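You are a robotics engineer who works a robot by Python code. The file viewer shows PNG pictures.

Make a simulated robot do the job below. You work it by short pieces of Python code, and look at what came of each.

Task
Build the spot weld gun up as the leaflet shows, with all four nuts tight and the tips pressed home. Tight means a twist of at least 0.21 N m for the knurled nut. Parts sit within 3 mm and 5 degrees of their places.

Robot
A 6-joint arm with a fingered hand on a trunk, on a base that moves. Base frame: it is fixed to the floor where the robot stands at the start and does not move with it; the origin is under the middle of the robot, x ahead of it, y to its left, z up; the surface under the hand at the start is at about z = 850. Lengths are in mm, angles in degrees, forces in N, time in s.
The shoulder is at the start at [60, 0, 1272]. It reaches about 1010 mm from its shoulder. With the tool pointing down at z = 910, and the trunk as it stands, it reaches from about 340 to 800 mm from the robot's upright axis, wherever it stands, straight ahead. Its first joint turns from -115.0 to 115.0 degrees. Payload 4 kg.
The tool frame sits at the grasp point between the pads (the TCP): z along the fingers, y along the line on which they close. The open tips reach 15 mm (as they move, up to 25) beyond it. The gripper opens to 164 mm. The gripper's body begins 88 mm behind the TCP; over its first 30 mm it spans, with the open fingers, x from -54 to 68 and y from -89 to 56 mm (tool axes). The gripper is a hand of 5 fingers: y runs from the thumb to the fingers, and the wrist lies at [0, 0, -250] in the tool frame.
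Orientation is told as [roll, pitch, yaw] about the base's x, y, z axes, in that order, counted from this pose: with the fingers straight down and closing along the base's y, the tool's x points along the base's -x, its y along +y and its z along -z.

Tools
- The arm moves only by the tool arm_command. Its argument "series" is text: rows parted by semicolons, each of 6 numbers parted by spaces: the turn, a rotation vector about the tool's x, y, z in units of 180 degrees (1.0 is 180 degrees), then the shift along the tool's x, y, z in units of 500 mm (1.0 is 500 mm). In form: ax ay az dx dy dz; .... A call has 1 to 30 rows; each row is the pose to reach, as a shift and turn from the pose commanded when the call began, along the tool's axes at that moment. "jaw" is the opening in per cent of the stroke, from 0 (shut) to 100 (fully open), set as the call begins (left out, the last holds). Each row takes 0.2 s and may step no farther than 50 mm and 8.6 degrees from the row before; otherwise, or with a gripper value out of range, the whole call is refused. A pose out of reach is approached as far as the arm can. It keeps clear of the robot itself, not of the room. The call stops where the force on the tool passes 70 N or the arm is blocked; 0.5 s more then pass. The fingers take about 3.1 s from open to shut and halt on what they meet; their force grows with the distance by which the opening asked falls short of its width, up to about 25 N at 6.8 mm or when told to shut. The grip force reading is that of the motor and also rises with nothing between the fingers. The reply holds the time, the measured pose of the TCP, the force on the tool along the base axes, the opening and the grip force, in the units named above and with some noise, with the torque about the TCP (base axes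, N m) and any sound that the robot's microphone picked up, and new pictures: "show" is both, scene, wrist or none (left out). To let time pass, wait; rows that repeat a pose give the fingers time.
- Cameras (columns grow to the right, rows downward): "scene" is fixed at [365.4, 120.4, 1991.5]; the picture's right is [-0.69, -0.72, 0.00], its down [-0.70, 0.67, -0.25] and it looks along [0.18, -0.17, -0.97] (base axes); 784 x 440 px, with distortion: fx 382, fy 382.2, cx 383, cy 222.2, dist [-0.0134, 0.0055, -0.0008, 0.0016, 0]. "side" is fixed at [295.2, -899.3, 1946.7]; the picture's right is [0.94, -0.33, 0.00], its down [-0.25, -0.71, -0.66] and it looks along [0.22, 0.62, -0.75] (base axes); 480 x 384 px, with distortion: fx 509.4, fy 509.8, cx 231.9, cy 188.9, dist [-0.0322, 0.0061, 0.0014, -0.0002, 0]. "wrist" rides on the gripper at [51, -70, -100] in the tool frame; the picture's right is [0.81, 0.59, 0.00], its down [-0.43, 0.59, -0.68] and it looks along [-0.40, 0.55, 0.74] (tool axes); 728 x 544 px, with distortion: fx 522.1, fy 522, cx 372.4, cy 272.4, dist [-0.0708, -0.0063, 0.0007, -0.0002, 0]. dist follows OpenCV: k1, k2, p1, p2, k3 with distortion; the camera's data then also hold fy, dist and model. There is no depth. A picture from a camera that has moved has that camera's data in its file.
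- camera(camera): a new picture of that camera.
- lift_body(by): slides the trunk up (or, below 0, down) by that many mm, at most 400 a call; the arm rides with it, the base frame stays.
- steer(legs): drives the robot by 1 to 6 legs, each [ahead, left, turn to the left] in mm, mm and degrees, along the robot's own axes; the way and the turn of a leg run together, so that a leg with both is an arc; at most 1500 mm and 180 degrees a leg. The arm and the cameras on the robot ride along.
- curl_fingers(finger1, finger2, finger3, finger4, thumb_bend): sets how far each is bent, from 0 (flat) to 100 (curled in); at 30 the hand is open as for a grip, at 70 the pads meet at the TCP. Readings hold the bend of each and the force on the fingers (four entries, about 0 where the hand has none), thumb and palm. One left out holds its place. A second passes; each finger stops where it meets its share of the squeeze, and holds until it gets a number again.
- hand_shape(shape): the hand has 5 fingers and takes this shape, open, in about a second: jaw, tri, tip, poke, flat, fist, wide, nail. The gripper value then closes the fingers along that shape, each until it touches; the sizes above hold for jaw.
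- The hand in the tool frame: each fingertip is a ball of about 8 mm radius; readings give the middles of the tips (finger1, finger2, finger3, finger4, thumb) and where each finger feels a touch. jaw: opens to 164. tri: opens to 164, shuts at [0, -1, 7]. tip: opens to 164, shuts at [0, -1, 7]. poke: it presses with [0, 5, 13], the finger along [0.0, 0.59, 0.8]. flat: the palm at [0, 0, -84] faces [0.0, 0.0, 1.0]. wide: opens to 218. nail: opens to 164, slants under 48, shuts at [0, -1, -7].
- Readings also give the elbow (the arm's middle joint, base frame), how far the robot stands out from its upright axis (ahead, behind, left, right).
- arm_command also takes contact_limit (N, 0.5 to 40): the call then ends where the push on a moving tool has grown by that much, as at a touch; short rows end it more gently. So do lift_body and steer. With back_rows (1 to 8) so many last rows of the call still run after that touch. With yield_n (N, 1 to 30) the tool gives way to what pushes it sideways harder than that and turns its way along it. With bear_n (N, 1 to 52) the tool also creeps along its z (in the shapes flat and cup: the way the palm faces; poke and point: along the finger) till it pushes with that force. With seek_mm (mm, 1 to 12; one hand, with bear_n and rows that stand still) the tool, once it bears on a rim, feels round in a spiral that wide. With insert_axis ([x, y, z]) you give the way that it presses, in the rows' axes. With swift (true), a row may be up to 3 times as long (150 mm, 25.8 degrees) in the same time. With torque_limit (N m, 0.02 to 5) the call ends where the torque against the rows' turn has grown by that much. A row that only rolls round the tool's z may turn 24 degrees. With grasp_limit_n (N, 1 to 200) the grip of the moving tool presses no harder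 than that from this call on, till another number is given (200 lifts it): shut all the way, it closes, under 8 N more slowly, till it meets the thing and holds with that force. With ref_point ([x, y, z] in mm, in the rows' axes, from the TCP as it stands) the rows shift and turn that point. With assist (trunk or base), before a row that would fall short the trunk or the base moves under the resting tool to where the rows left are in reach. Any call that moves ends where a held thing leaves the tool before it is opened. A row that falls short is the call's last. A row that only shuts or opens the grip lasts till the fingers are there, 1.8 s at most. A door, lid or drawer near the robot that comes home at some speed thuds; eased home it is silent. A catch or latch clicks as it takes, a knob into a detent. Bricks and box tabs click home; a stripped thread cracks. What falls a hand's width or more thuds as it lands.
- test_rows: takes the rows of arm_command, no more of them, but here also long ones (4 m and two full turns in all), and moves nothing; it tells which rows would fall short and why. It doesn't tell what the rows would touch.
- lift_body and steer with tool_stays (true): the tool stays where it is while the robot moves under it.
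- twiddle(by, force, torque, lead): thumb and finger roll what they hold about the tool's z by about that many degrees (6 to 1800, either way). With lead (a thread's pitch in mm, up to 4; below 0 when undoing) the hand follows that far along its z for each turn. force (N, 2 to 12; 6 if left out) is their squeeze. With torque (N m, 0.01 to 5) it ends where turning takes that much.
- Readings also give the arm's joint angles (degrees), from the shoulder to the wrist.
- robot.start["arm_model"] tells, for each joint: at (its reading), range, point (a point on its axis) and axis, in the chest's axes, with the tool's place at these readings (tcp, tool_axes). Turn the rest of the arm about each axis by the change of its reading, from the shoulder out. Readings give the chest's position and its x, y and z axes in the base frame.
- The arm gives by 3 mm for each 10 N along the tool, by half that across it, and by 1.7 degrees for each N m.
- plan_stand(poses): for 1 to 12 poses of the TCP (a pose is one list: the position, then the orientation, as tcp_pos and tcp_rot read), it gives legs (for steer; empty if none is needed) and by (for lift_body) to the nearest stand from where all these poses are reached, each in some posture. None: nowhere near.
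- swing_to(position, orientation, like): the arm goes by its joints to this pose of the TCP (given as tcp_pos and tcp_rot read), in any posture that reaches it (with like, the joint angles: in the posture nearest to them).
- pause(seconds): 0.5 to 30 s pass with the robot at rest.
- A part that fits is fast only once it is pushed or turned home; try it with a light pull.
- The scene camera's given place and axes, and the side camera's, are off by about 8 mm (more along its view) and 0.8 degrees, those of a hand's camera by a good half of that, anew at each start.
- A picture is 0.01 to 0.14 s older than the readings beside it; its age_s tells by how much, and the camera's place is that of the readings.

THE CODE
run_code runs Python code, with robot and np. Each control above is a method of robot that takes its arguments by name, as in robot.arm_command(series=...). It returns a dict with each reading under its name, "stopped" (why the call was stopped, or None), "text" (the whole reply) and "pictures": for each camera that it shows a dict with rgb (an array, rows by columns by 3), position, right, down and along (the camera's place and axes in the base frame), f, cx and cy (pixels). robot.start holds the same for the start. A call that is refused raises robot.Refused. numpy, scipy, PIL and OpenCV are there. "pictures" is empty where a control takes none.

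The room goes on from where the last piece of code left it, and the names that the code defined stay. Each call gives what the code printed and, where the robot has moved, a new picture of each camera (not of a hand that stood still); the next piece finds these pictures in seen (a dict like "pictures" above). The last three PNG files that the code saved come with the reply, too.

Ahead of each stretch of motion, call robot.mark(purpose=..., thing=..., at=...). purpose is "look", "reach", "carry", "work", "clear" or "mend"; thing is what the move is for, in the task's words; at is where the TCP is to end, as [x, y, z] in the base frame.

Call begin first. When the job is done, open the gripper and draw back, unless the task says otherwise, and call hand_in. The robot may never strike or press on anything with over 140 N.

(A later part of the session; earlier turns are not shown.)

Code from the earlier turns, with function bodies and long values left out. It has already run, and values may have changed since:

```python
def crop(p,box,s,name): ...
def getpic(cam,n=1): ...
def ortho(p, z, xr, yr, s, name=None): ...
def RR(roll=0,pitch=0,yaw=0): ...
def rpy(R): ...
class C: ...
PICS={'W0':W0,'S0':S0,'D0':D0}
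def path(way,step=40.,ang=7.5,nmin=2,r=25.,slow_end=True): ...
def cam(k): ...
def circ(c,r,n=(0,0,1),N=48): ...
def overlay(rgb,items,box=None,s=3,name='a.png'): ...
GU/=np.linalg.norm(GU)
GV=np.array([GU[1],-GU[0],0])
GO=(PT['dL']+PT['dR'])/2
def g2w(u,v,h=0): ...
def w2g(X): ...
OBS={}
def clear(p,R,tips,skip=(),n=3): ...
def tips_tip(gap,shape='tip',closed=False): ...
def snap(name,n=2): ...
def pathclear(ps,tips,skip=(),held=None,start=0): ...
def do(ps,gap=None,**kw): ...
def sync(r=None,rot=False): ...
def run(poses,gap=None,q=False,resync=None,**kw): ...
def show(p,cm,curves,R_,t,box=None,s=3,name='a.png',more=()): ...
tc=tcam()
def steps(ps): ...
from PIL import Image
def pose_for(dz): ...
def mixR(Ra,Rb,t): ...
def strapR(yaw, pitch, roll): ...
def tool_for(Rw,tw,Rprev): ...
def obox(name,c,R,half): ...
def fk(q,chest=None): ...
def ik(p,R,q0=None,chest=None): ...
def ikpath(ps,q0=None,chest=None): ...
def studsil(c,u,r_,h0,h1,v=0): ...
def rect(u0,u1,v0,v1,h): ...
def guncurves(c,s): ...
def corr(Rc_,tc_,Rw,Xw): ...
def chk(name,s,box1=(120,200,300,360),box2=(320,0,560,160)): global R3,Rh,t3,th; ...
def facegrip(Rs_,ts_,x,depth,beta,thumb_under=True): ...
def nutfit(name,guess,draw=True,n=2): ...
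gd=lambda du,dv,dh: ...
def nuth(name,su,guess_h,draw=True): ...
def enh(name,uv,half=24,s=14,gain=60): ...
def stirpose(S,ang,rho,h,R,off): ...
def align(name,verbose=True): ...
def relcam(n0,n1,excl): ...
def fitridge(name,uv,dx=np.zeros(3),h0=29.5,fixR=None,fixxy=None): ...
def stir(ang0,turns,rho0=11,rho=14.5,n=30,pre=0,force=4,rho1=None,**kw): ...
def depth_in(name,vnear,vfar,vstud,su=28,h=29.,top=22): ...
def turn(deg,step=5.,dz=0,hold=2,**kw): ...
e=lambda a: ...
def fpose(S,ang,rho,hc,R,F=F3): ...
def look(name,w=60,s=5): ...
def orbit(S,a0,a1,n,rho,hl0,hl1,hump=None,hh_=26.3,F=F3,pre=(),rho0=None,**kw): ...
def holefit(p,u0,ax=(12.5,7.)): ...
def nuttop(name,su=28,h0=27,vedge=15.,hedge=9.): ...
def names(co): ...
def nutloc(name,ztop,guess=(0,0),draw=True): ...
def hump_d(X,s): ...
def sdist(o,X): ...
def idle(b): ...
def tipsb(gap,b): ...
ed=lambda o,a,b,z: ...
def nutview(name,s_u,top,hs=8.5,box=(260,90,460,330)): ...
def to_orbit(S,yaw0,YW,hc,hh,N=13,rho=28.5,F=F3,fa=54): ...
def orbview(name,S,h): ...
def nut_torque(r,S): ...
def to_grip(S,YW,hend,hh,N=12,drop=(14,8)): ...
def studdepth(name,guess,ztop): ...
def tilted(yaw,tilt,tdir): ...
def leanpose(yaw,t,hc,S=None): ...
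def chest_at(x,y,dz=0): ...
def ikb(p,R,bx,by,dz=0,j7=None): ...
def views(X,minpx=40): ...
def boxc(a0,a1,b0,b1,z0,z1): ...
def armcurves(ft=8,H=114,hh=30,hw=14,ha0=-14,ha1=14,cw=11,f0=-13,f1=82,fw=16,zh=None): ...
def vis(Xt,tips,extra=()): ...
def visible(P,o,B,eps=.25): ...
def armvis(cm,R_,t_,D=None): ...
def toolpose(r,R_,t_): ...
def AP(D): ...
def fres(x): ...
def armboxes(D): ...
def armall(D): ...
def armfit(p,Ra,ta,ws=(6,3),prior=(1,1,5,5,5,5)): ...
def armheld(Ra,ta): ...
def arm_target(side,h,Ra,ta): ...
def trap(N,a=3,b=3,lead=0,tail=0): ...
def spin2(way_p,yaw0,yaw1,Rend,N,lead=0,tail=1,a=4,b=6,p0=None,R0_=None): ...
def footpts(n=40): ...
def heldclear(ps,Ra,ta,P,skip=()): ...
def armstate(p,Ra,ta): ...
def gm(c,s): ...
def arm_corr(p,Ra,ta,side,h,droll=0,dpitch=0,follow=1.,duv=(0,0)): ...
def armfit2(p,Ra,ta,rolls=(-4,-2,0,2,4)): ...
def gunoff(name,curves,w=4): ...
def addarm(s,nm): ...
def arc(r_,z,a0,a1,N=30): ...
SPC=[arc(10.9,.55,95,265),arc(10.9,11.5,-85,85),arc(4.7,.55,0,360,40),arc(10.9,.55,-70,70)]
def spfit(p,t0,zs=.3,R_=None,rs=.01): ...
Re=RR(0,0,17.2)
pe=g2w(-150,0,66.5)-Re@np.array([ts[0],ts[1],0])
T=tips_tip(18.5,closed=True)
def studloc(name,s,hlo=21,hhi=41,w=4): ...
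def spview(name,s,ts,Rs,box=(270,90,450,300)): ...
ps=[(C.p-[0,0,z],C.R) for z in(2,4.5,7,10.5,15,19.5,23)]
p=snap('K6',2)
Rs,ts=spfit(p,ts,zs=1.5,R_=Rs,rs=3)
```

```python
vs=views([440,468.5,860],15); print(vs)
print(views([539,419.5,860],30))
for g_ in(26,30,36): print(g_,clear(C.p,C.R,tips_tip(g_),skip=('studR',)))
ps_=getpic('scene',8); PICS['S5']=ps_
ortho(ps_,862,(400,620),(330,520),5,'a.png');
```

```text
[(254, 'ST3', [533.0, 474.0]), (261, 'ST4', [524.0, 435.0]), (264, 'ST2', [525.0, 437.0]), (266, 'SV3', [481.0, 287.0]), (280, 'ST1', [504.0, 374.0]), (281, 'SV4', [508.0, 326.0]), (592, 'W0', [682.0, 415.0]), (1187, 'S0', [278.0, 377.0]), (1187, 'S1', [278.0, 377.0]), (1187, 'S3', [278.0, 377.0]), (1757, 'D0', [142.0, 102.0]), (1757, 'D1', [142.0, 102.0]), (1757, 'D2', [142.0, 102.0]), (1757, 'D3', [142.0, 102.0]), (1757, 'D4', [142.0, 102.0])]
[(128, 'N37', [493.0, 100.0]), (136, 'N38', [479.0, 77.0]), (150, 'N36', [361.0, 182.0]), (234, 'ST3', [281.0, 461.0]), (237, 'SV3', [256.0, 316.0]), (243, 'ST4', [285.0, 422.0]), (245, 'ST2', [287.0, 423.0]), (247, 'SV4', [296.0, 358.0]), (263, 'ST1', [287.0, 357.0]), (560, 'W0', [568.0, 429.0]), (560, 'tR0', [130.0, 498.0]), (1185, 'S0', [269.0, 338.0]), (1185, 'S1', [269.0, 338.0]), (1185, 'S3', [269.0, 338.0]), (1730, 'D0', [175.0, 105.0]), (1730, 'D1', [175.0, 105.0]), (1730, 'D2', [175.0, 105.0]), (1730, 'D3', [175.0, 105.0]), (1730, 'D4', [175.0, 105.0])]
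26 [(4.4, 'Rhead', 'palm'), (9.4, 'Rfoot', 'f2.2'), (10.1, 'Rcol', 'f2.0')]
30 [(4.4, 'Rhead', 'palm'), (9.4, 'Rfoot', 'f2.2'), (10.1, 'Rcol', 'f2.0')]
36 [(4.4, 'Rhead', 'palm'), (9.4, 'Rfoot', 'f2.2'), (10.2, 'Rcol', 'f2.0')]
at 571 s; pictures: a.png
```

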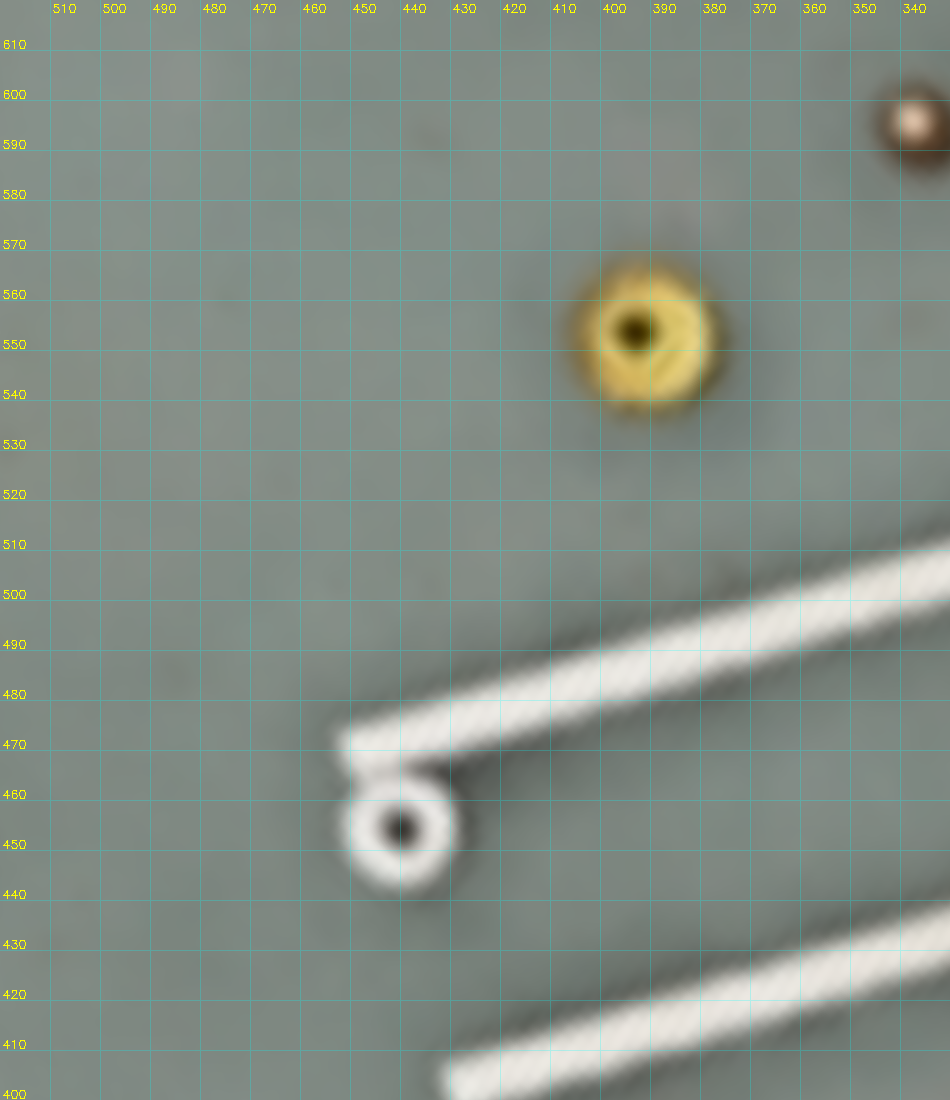

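```python
ims=[]
for k in('SV3','SV4','ST1','ST4'):
    c=dict(cam(k)); c['rgb']=PICS[k]['rgb']; ims.append(ortho(c,862.2,(410,480),(435,505),8))
im=np.vstack([np.hstack(ims[:2]),np.hstack(ims[2:])]); Image.fromarray(im).save('a.png')
crop(PICS['N36'],(270,100,460,260),5,'b.png')
```

```text
at 571 s; pictures: a.png, b.png
```

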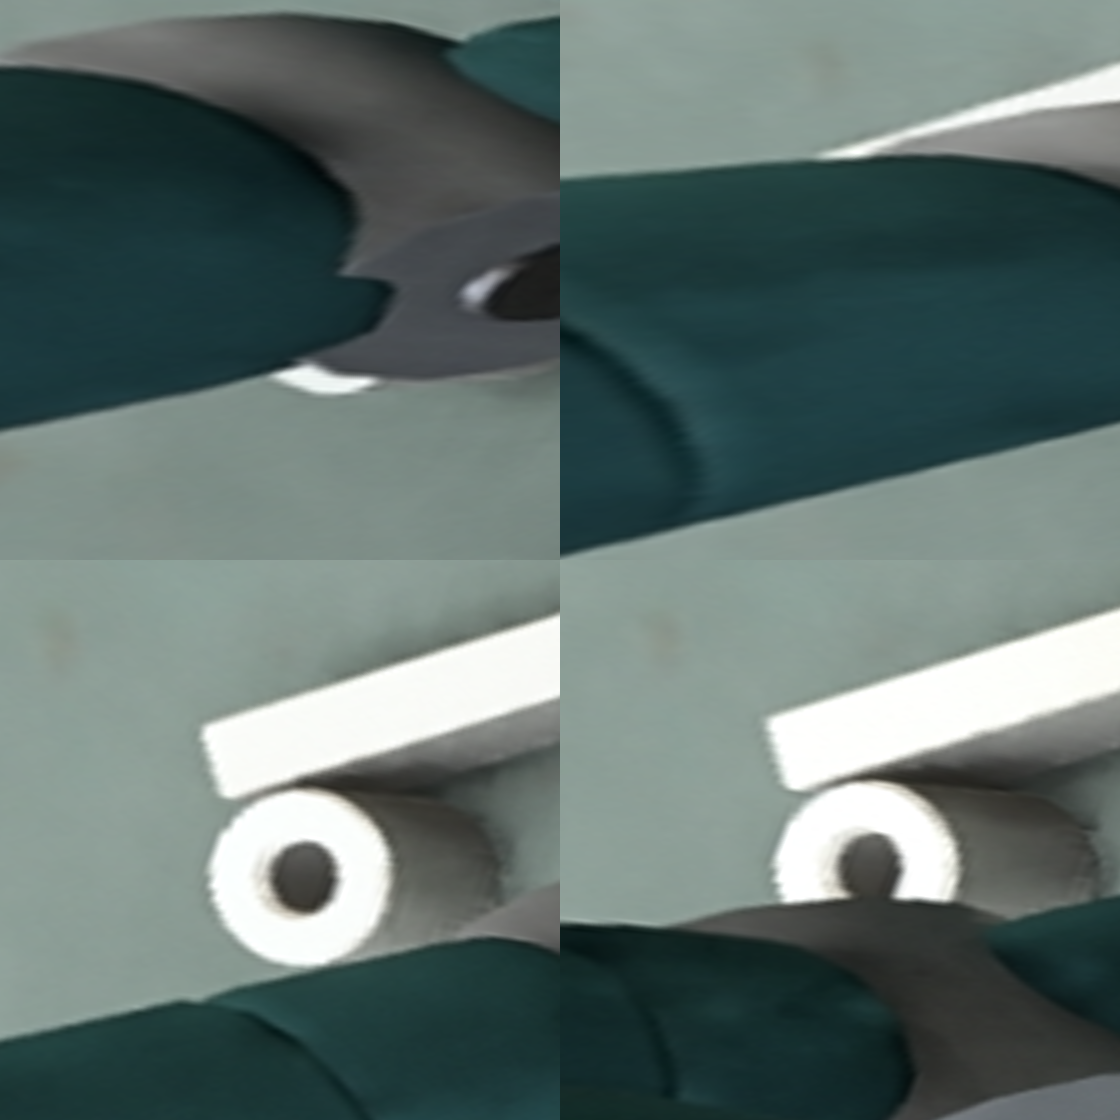

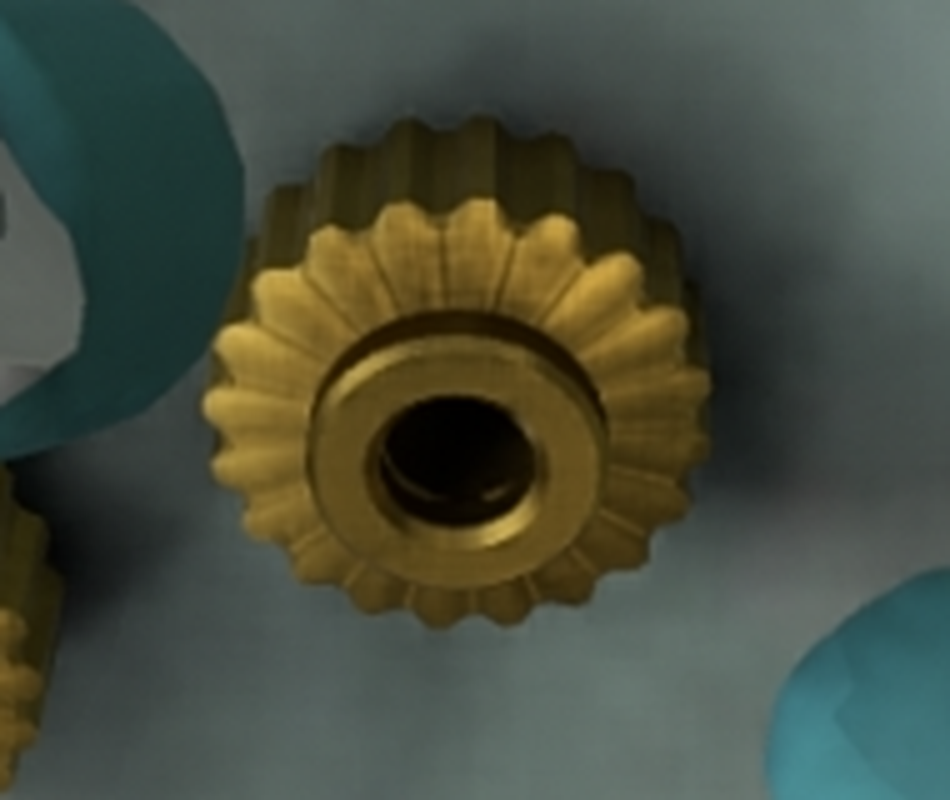

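```python
OBS['wash2']=('c',np.array([440.6,467.2]),11,850.2,862.2)
e1=np.array([454.5,478.3]); OBS['rail1']=('b',e1-130*e(107.46)[:2],107.46,130,4.8,850.2,862.2)
T=tips_tip(18.5,closed=True)
for y in range(-40,5,5): print(y,clear(g2w(150,0,42),RR(0,0,y),T,skip=('studL',),n=2),clear(g2w(150,0,42),RR(0,0,y),tips_tip(30),skip=('studL',),n=1))
for y in(18,22,24,26,30):
    print(y,[clear(np.array([440.6,467.2,866.2])-GV*1,RR(0,0,y),t_,skip=('table','wash2'),n=2) for t_ in(tips_tip(29),T)])
OBS['spR']=('c',g2w(-150,0,0)[:2],11,GO[2]+19,GO[2]+31)
Rg=RR(0,0,24); pg=np.array([440.6,467.2,866.3])-GV*1; ph=pg+[0,0,30]
pc=C.p.copy(); Rc0=C.R.copy(); pre=[(pc,Rc0)]*2+[(pc+[0,0,z],Rc0) for z in(4,16,36,62)]
ps2=spin2([pc+[0,0,150],g2w(-20,-30,185),g2w(150,-50,175),ph+[25,-50,110],ph+[0,0,30],ph],rpy(Rc0)[2],24,Rg,22,a=1.2,b=5,tail=3,p0=pre[-1][0],R0_=Rc0)
ps=pre+ps2; print(steps(ps),pathclear(ps,tips_tip(30),start=2),ikpath(ps)[::4].round())
```

```text
-40 [(-11.9, 'Lhead', 'f4.0'), (-6.3, 'Lcol', 'f4.0')] [(-10.0, 'Lhead', 'f4.0')]
-35 [(-7.4, 'Lhead', 'f4.0'), (-1.1, 'Lcol', 'f4.0')] [(-4.8, 'Lhead', 'f4.0')]
-30 [(-3.5, 'Lhead', 'f4.0'), (3.8, 'Lcol', 'f4.0')] [(-0.5, 'Lhead', 'f4.0')]
-25 [(0.8, 'Lhead', 'f4.0'), (8.0, 'Lfoot', 'f5.2')] [(3.1, 'Lhead', 'palm')]
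-20 [(2.9, 'Lhead', 'palm'), (8.0, 'Lfoot', 'f5.2')] [(2.9, 'Lhead', 'palm')]
-15 [(2.5, 'Lhead', 'f5.0'), (6.4, 'Lcol', 'f5.0')] [(2.5, 'Lhead', 'f5.0')]
-10 [(-1.7, 'Lhead', 'f5.0'), (2.0, 'Lcol', 'f5.0')] [(-1.9, 'Lhead', 'f5.0')]
-5 [(-6.0, 'Lhead', 'f5.0'), (-2.4, 'Lcol', 'f5.0')] [(-6.2, 'Lhead', 'f5.0')]
0 [(-10.1, 'Lhead', 'f5.0'), (-6.7, 'Lcol', 'f5.0')] [(-10.5, 'Lhead', 'f5.0')]
18 [[(3.4, 'rail1', 'f3.2'), (25.2, 'rail2', 'f2.2')], [(-0.4, 'rail1', 'f3.2'), (14.0, 'rail2', 'f1.2')]]
22 [[(2.0, 'rail1', 'f5.2'), (23.0, 'rail2', 'f2.2')], [(0.6, 'rail1', 'f3.2'), (12.1, 'rail2', 'f1.2')]]
24 [[(1.2, 'rail1', 'f5.2'), (21.9, 'rail2', 'f2.2')], [(1.1, 'rail1', 'f3.2'), (11.0, 'rail2', 'f1.2')]]
26 [[(0.3, 'rail1', 'f5.2'), (20.7, 'rail2', 'f2.2')], [(1.1, 'rail1', 'f5.2'), (9.9, 'rail2', 'f1.2')]]
30 [[(-1.4, 'rail1', 'f5.2'), (18.6, 'rail2', 'f2.2')], [(-0.3, 'rail1', 'f5.2'), (7.4, 'rail2', 'f1.2')]]
(np.float64(40.3), np.float64(0.4)) [(4.9, 'spR', 'f2.2', 2), (5.6, 'Rhead', 'palm', 2), (10.2, 'Rcol', 'f2.0', 3), (20.9, 'rail1', 'f5.2', 27)] [[  15.   30.    0.  122.   -0.   28. -122.    0.]
 [  15.   25.    0.  123.   -0.   32. -122.    0.]
 [   9.    8.    0.  127.   -0.   45. -117.    0.]
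 [ -14.   -1.    0.  139.   -0.   42.  -96.    0.]
 [ -40.    6.    0.  136.   -0.   38.  -71.    0.]
 [ -58.   24.    0.  121.   -0.   35.  -55.    0.]
 [ -68.   44.    0.  103.   -0.   33.  -46.    0.]]
at 571 s; pictures: none, as the robot has not moved
```

```python
Rg=RR(0,0,22)
ps2=spin2([pc+[0,0,150],g2w(-20,-30,185),g2w(150,-50,175),ph+[25,-50,110],ph+[0,0,30],ph],rpy(Rc0)[2],22,Rg,22,a=1.2,b=5,tail=3,p0=pre[-1][0],R0_=Rc0)
robot.mark(purpose="clear",thing="white spacer",at=list(pre[-1][0].round()))
r=run(pre,gap=30,resync=False)
p=snap('K7',2); c=cam('K7')
overlay(p['rgb'],[(c,circ(g2w(-150,0,31),11),(255,0,255)),(c,circ(g2w(-150,0,19),11),(255,0,255)),(c,circ(g2w(-150,0,44),3),(0,255,0))],(280,30,440,190),5,'b.png')
robot.mark(purpose="reach",thing="white spacer",at=list(pg.round()))
r=do(ps2)
p=snap('K8',2); zt=r['tcp_pos'][2]-862.2
Rt=RR(*r['tcp_rot']); t0=Rt.T@(np.array([440.6,467.2,862.2])-r['tcp_pos'])
_,ts=spfit(p,t0,zs=1.5); show(p,tc,SPC,np.eye(3),ts,(270,80,430,240),6,'a.png'); print(t0,ts)
```

```text
t=573.5 pos [662.7, -137.9, 1027.1] rot [-0.3, -0.1, 16.8] F [-0.7, 0.7, -0.4] T [0.02, 0.02, 0.0] gap 29.0 gf 0.0 ff [0.1, 0.1, 0.0, 0.1, 0.1, 0.0]
    miss [-0.1  0.8 -1.8] [-0.3 -0.2 -0.4]
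t=578.4 pos [440.7, 468.1, 892.5] rot [-0.2, -0.1, 21.5] F [0.0, 0.5, -0.1] T [0.0, -0.01, 0.0] gap 29.0 gf 0.0 ff [0.0, 0.0, 0.0, 0.0, 0.0, 0.1]
    miss [ 1.1  1.2 -3.8] [-0.1 -0.2 -0.5]
edgefit n 99 rot [-0. -0. -0.] t [ 0.14 -2.23 30.55] med 0.34 sd [0.01 0.01 0.01 0.21 0.28 0.6 ]
[ 0.48 -0.69 30.3 ] [ 0.14 -2.23 30.55]
at 578 s; pictures: scene, wrist, side, b.png, a.png
```

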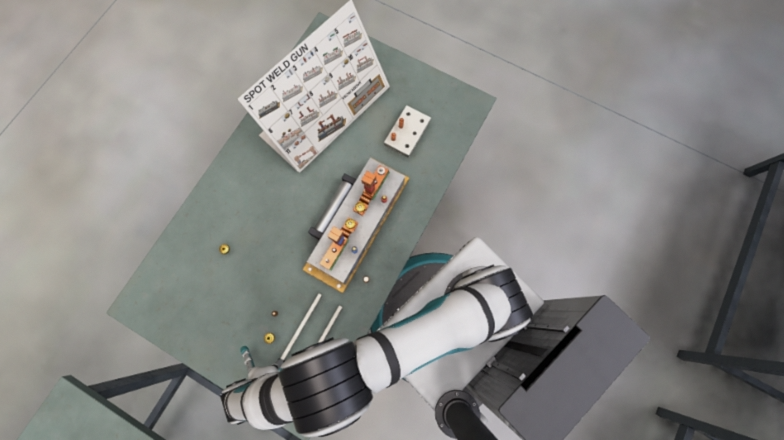

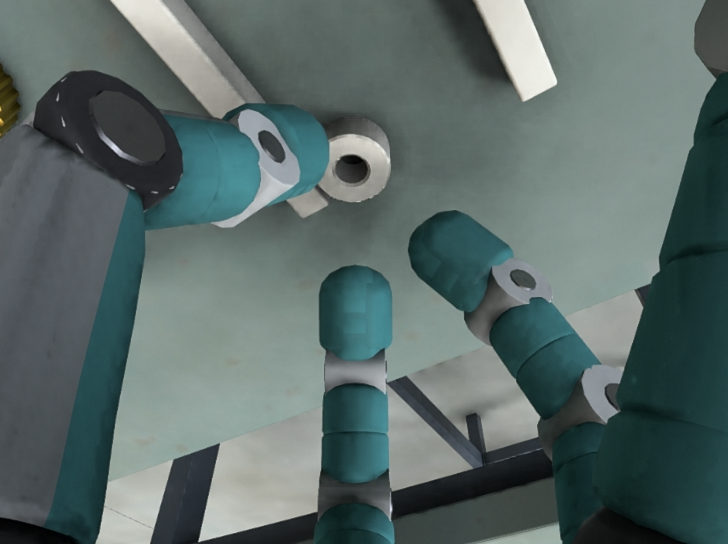

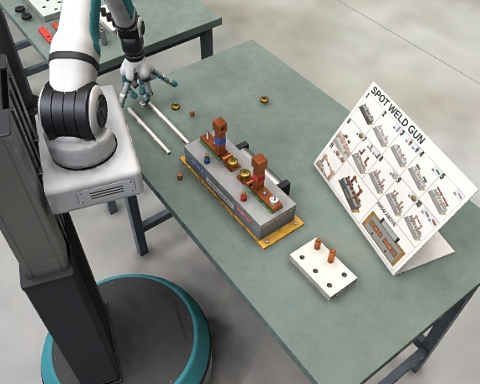

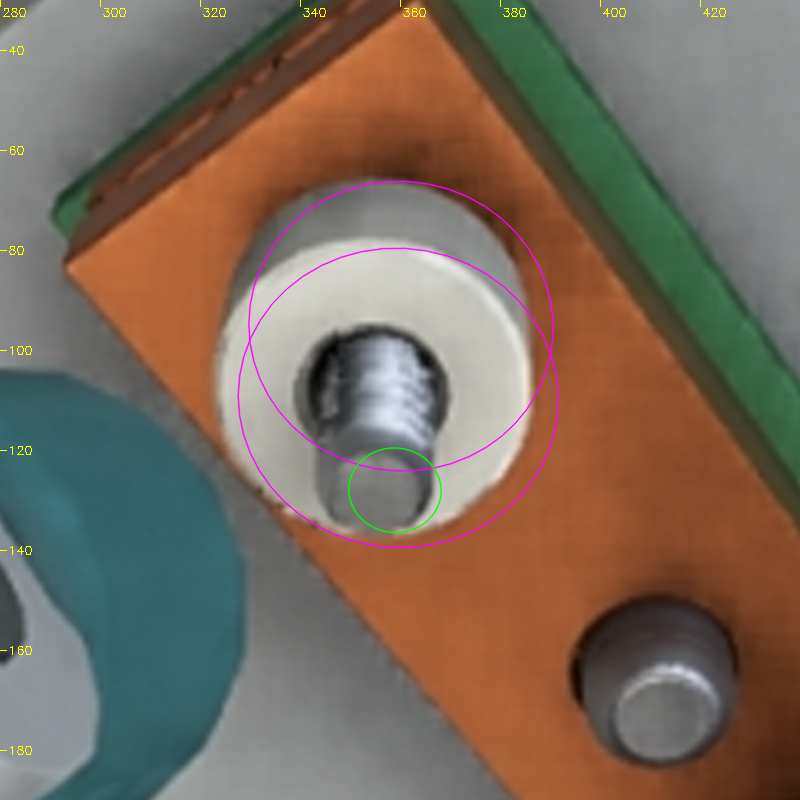

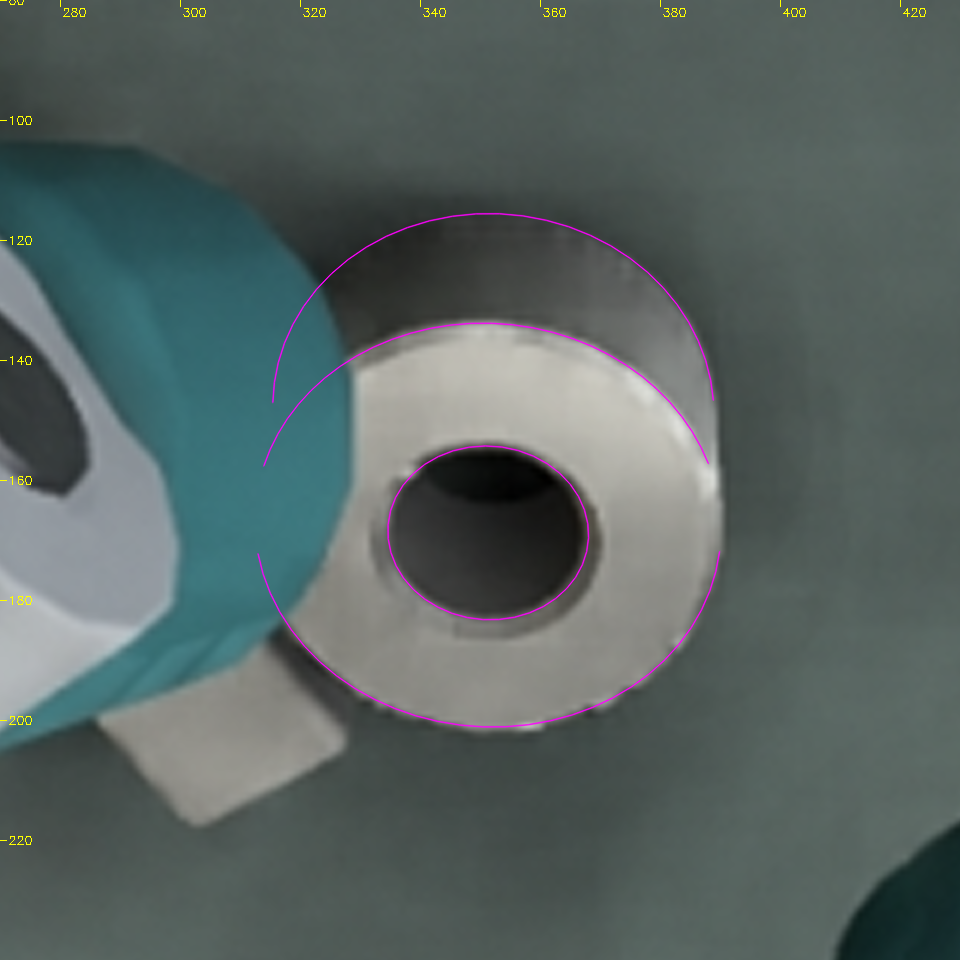

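```python
sync(rot=True)
Rg=RR(0,0,rpy(C.R)[2]); pg=C.p+C.R@ts-Rg@np.array([-1.1,-.3,4.3]); print(pg.round(1))
ps=path([(np.r_[pg[:2],pg[2]+15],Rg),(pg+[0,0,.1],Rg)],step=9,r=4)
r=do(ps,resync=False,contact_limit=3.5)
p=snap('K9',2); _,ts=spfit(p,[-1,-.3,4.5],zs=1.5); show(p,tc,SPC,np.eye(3),ts,(260,130,440,310),5,'a.png')
```

```text
[440.3 465.8 866.3]
t=579.9 pos [440.4, 466.5, 865.9] rot [-0.2, -0.1, 21.5] F [-0.1, 0.6, 0.9] T [-0.02, 0.01, 0.01] gap 29.1 gf 0.0 ff [0.0, 0.1, 0.5, 0.0, 0.1, 0.1]
    touch : [None, None, [-9.8, 20.7, 16.6], None, None]
    miss [ 0.1  0.7 -0.5] [-0.1 -0.2 -0. ]
edgefit n 113 rot [-0. -0. -0.] t [-0.68 -0.09  4.45] med 0.46 sd [0.01 0.01 0.01 0.21 0.28 0.48]
at 580 s; pictures: scene, wrist, side, a.png
```

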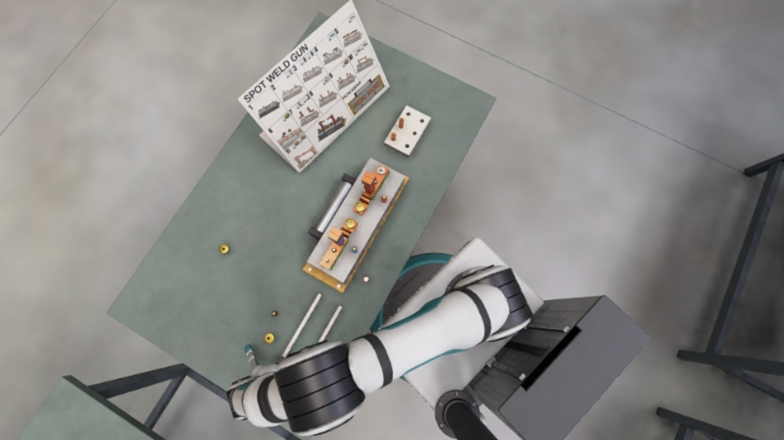

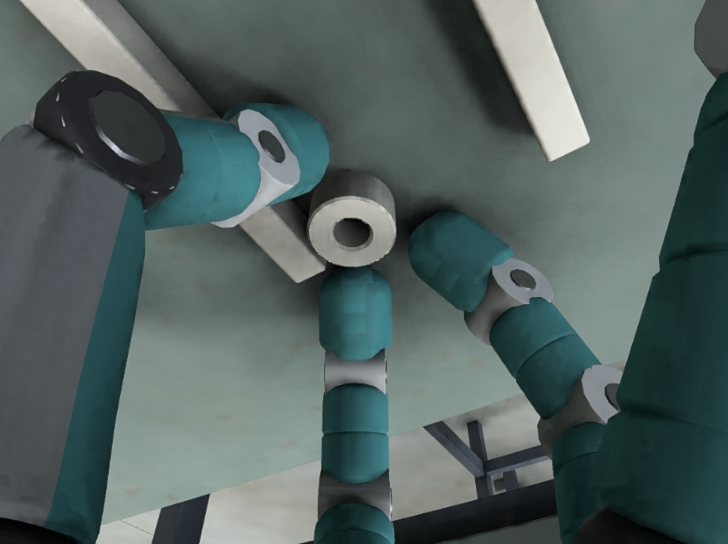

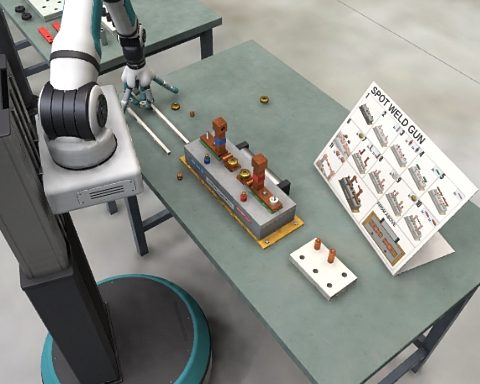

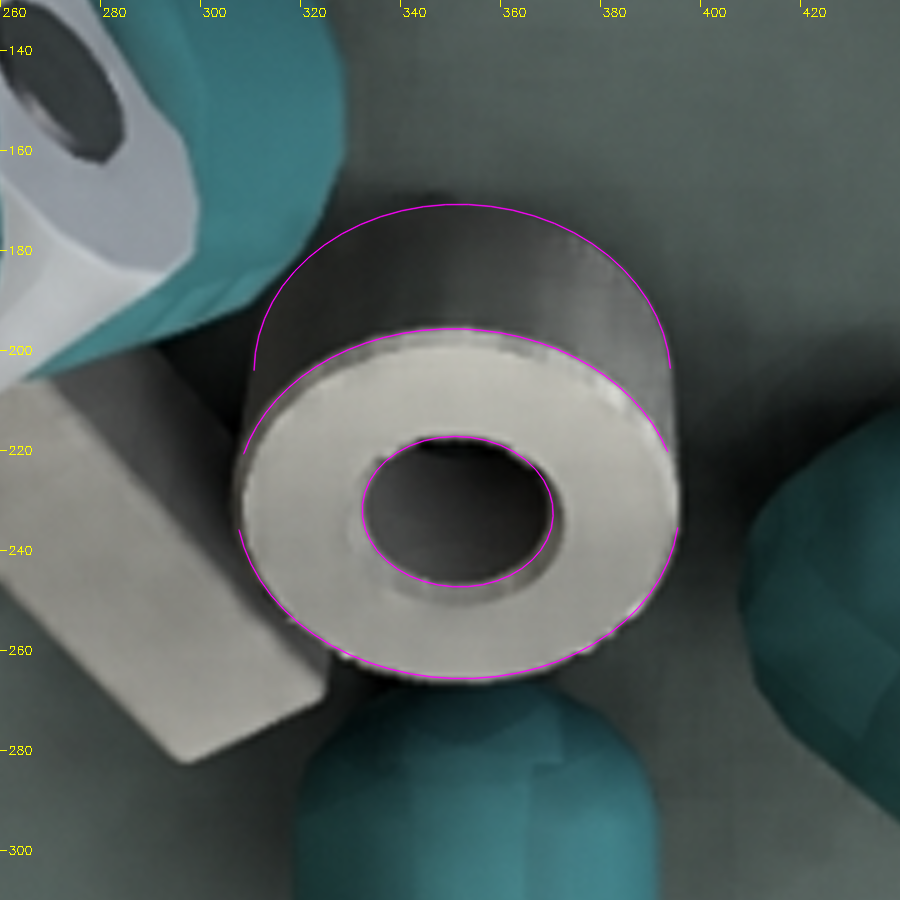

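```python
pc=C.p+C.R@np.array([.3,0,.4])
r=run([(pc,C.R)]*3,gap=0,grasp_limit_n=8,resync=False)
p=snap('K10',2); Rs,ts=spfit(p,ts,zs=1.5,rs=3); print(r['fingertips'])
ok=all(t is not None and 9<np.hypot(t[0],t[1])<13.5 for t in [r['touch'][i] for i in(1,2,4)]); print(ok)
if ok:
    robot.mark(purpose="carry",thing="white spacer",at=list(g2w(150,0,42).round()))
    r=run([(C.p+[0,0,3]-GV*.4,C.R),(C.p+[0,0,10]-GV*.7,C.R),(C.p+[0,-1,22],C.R)],resync=False)
    p=snap('K11',2); Rs,ts=spfit(p,ts,zs=1.5,R_=Rs,rs=3)
show(p,tc,SPC,Rs,ts,(270,140,440,310),5,'a.png')
```

```text
t=581.2 pos [440.3, 466.1, 864.9] rot [-0.2, -0.1, 21.5] F [0.6, 0.6, 0.5] T [-0.01, 0.05, -0.01] gap 17.8 gf 7.9 ff [0.1, 5.6, 5.0, 0.0, 7.6, 0.0]
    mean force : [-0.47, 0.26, 2.64]
    touch : [None, [6.2, 8.9, 7.2], [-6.6, 9.7, 7.0], None, [0.3, -10.0, 6.1]]
    miss [ 0.2  0.4 -1.1] [-0.1 -0.2 -0. ]
edgefit n 78 rot [ 0.13 -0.03 -0.  ] t [-0.81  0.51  4.17] med 0.31 sd [1.11 0.59 0.01 0.26 0.34 0.56]
[[105.3, -34.0, -3.6], [10.6, 12.7, 6.6], [-9.9, 14.2, 6.5], [-102.0, -32.9, -1.7], [0.1, -14.9, 5.8]]
True
t=582.3 pos [440.4, 463.9, 888.2] rot [-0.2, -0.1, 21.5] F [0.7, -0.6, 0.3] T [0.02, 0.0, 0.03] gap 17.4 gf 7.8 ff [0.0, 4.8, 4.3, 0.0, 6.9, 0.0]
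    touch : [None, [6.1, 8.0, 5.8], [-5.7, 9.5, 5.6], None, [-0.4, -9.9, 6.4]]
    miss [ 0.3 -0.8  0.2] [-0.1 -0.2 -0. ]
edgefit n 81 rot [-0.49 -0.2   0.  ] t [-0.96  0.6   4.72] med 0.23 sd [1.22 0.62 0.01 0.25 0.32 0.54]
at 582 s; pictures: scene, wrist, side, a.png
```

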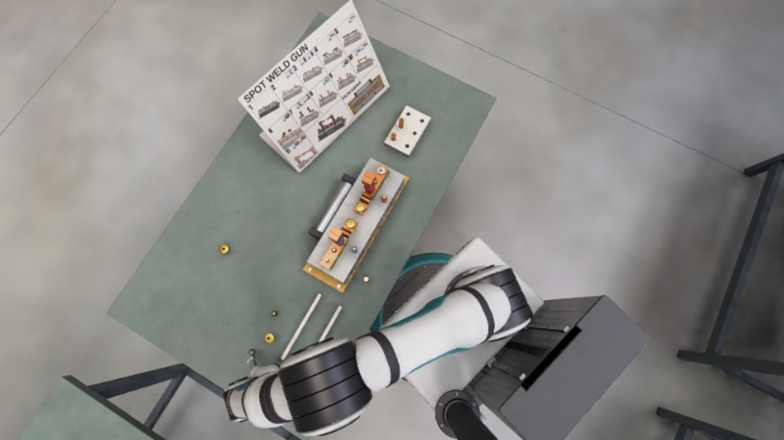

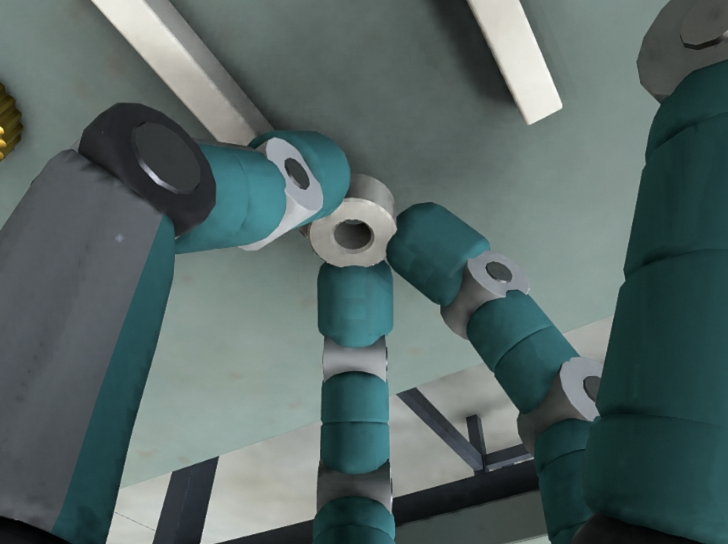

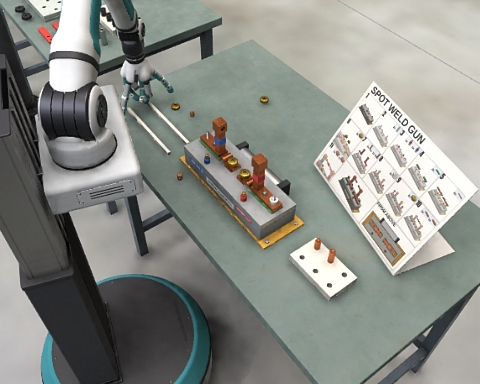

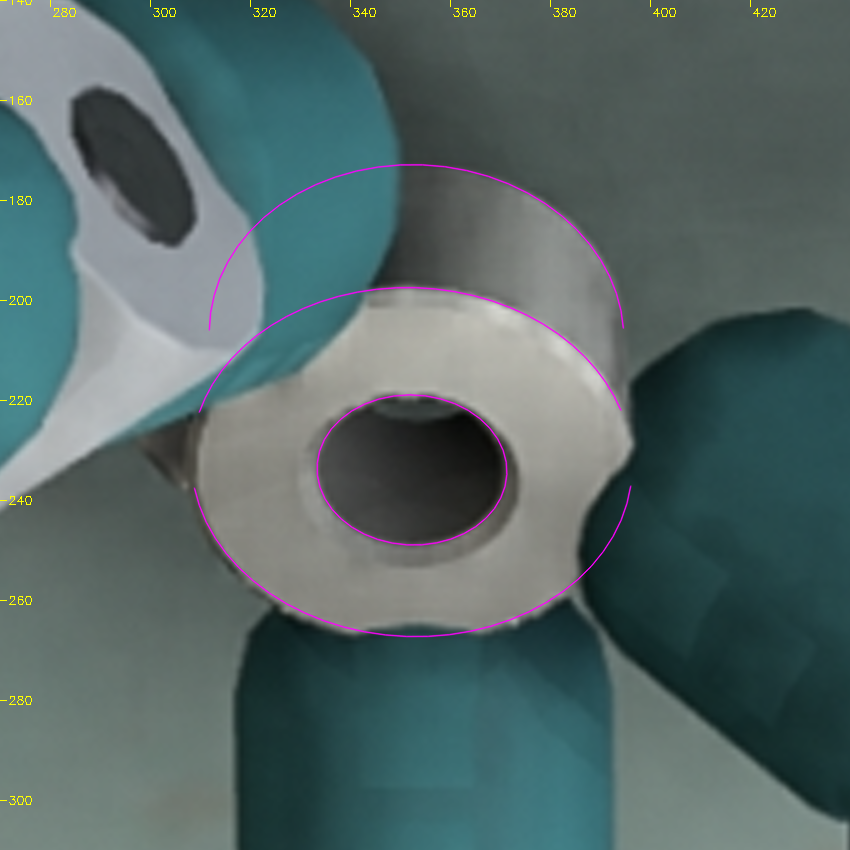

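```python
OBS.pop('wash2',None)
Re=RR(0,0,-19); pe=g2w(150,0,66.5)-Re@np.array([ts[0],ts[1],0])
ps=spin2([C.p+[15,-40,70],g2w(270,-10,85),g2w(172,0,84),g2w(153,0,78),pe],rpy(C.R)[2],-19,Re,14,a=2,b=5,tail=4)
cl=pathclear(ps,T); print(steps(ps),cl); assert cl[0][0]>2
r=do(ps)
p=snap('K12',2); Rs,ts=spfit(p,ts,zs=1.5,R_=Rs,rs=3); spview('K12',1,ts,Rs,(240,60,480,290))
```

```text
(np.float64(36.0), np.float64(5.2)) [(7.2, 'Lhead', 'f5.0', 13), (11.2, 'studL', 'f3.2', 13), (12.4, 'Lcol', 'f5.1', 13), (14.4, 'rail1', 'f3.2', 0)]
t=585.5 pos [574.9, 148.4, 989.9] rot [-0.2, 0.0, -18.7] F [0.0, -0.3, 0.1] T [0.0, 0.01, -0.02] gap 17.0 gf 8.0 ff [0.1, 4.7, 4.8, 0.0, 6.5, 0.1]
    touch : [None, [4.7, 8.8, 5.2], [-6.4, 10.6, 5.5], None, [0.4, -9.8, 6.1]]
    miss [ 2.3  0.  -0.1] [-0.2  0.1  0.3]
edgefit n 75 rot [1.72 0.68 0.  ] t [-1.49  1.    4.75] med 0.31 sd [1.46 0.65 0.01 0.28 0.34 0.58]
bottom centre in gun [149.13   2.62  49.67]
at 585 s; pictures: scene, wrist, side, a.png
```

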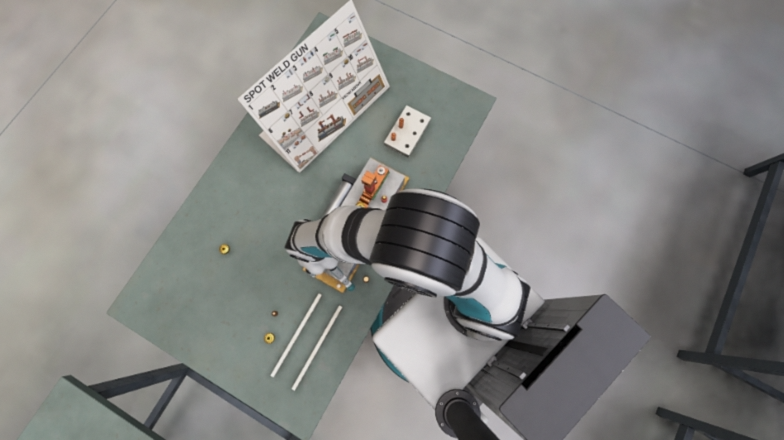

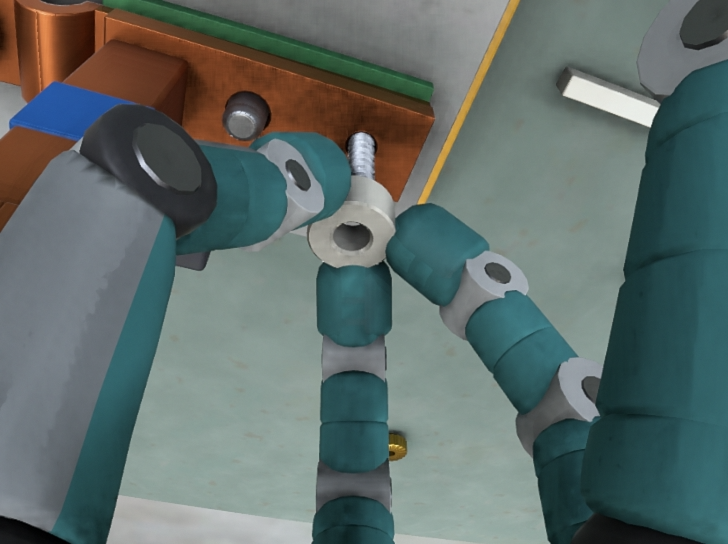

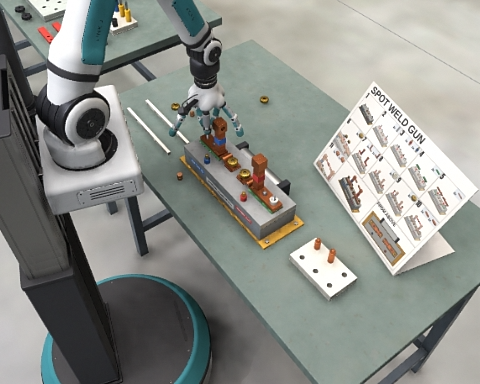

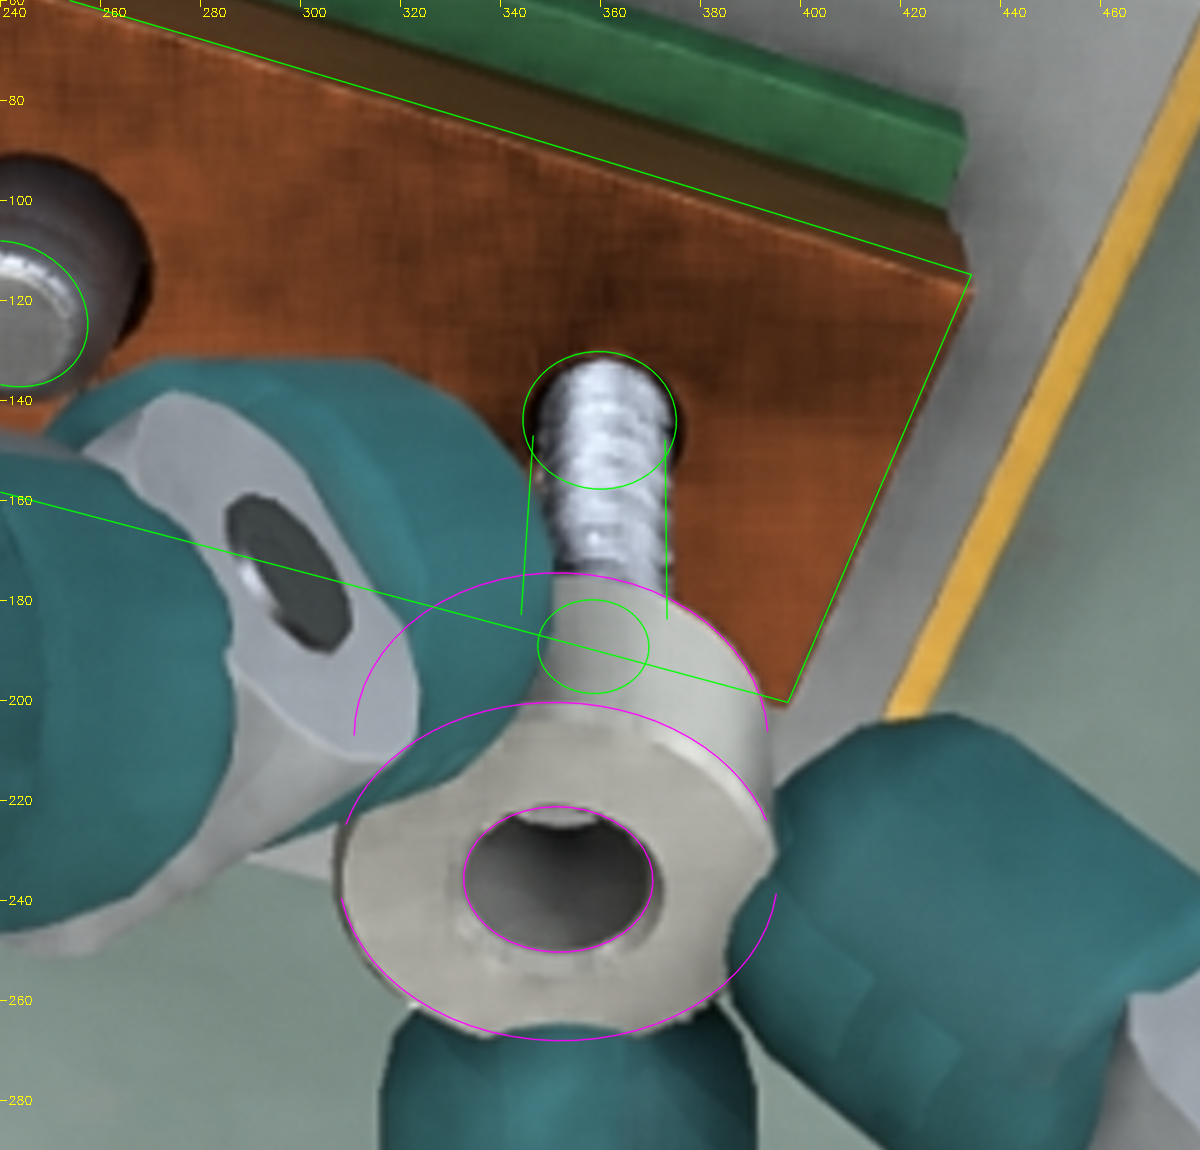

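```python
d=GU*1.1-GV*1.9; pe=C.p+d
ps=[(C.p+d*.7-[0,0,.7],C.R)]+[(pe-[0,0,z],C.R) for z in(2,4,6.5,10,14.5,19,23)]
r=run(ps,resync=False,contact_limit=2.5)
p=snap('K13',2); Rs,ts=spfit(p,ts,zs=1.5,R_=Rs,rs=3); spview('K13',1,ts,Rs,(240,60,480,290))
```

```text
t=587.5 pos [572.6, 148.6, 976.6] rot [-0.2, 0.0, -18.7] F [0.7, -2.4, 0.2] T [-0.03, -0.02, -0.03] gap 17.0 gf 7.5 ff [0.0, 4.8, 4.5, 0.1, 7.4, 0.0]
   STOPPED: stopped in row 8: the force on the tool changed by as much as was asked; the commanded pose now lies on the row's line, as far along as the tool got
    touch : [None, [5.2, 8.0, 5.7], [-6.2, 10.4, 6.7], None, [0.4, -10.2, 5.9]]
    miss [ 1.8 -0.3  9.6] [-0.2  0.1  0.3]
edgefit n 79 rot [-0.7   0.18 -0.  ] t [-1.52  0.84  4.84] med 0.23 sd [1.2  0.58 0.01 0.23 0.29 0.5 ]
bottom centre in gun [150.     0.48  36.27]
at 587 s; pictures: scene, wrist, side, a.png
```

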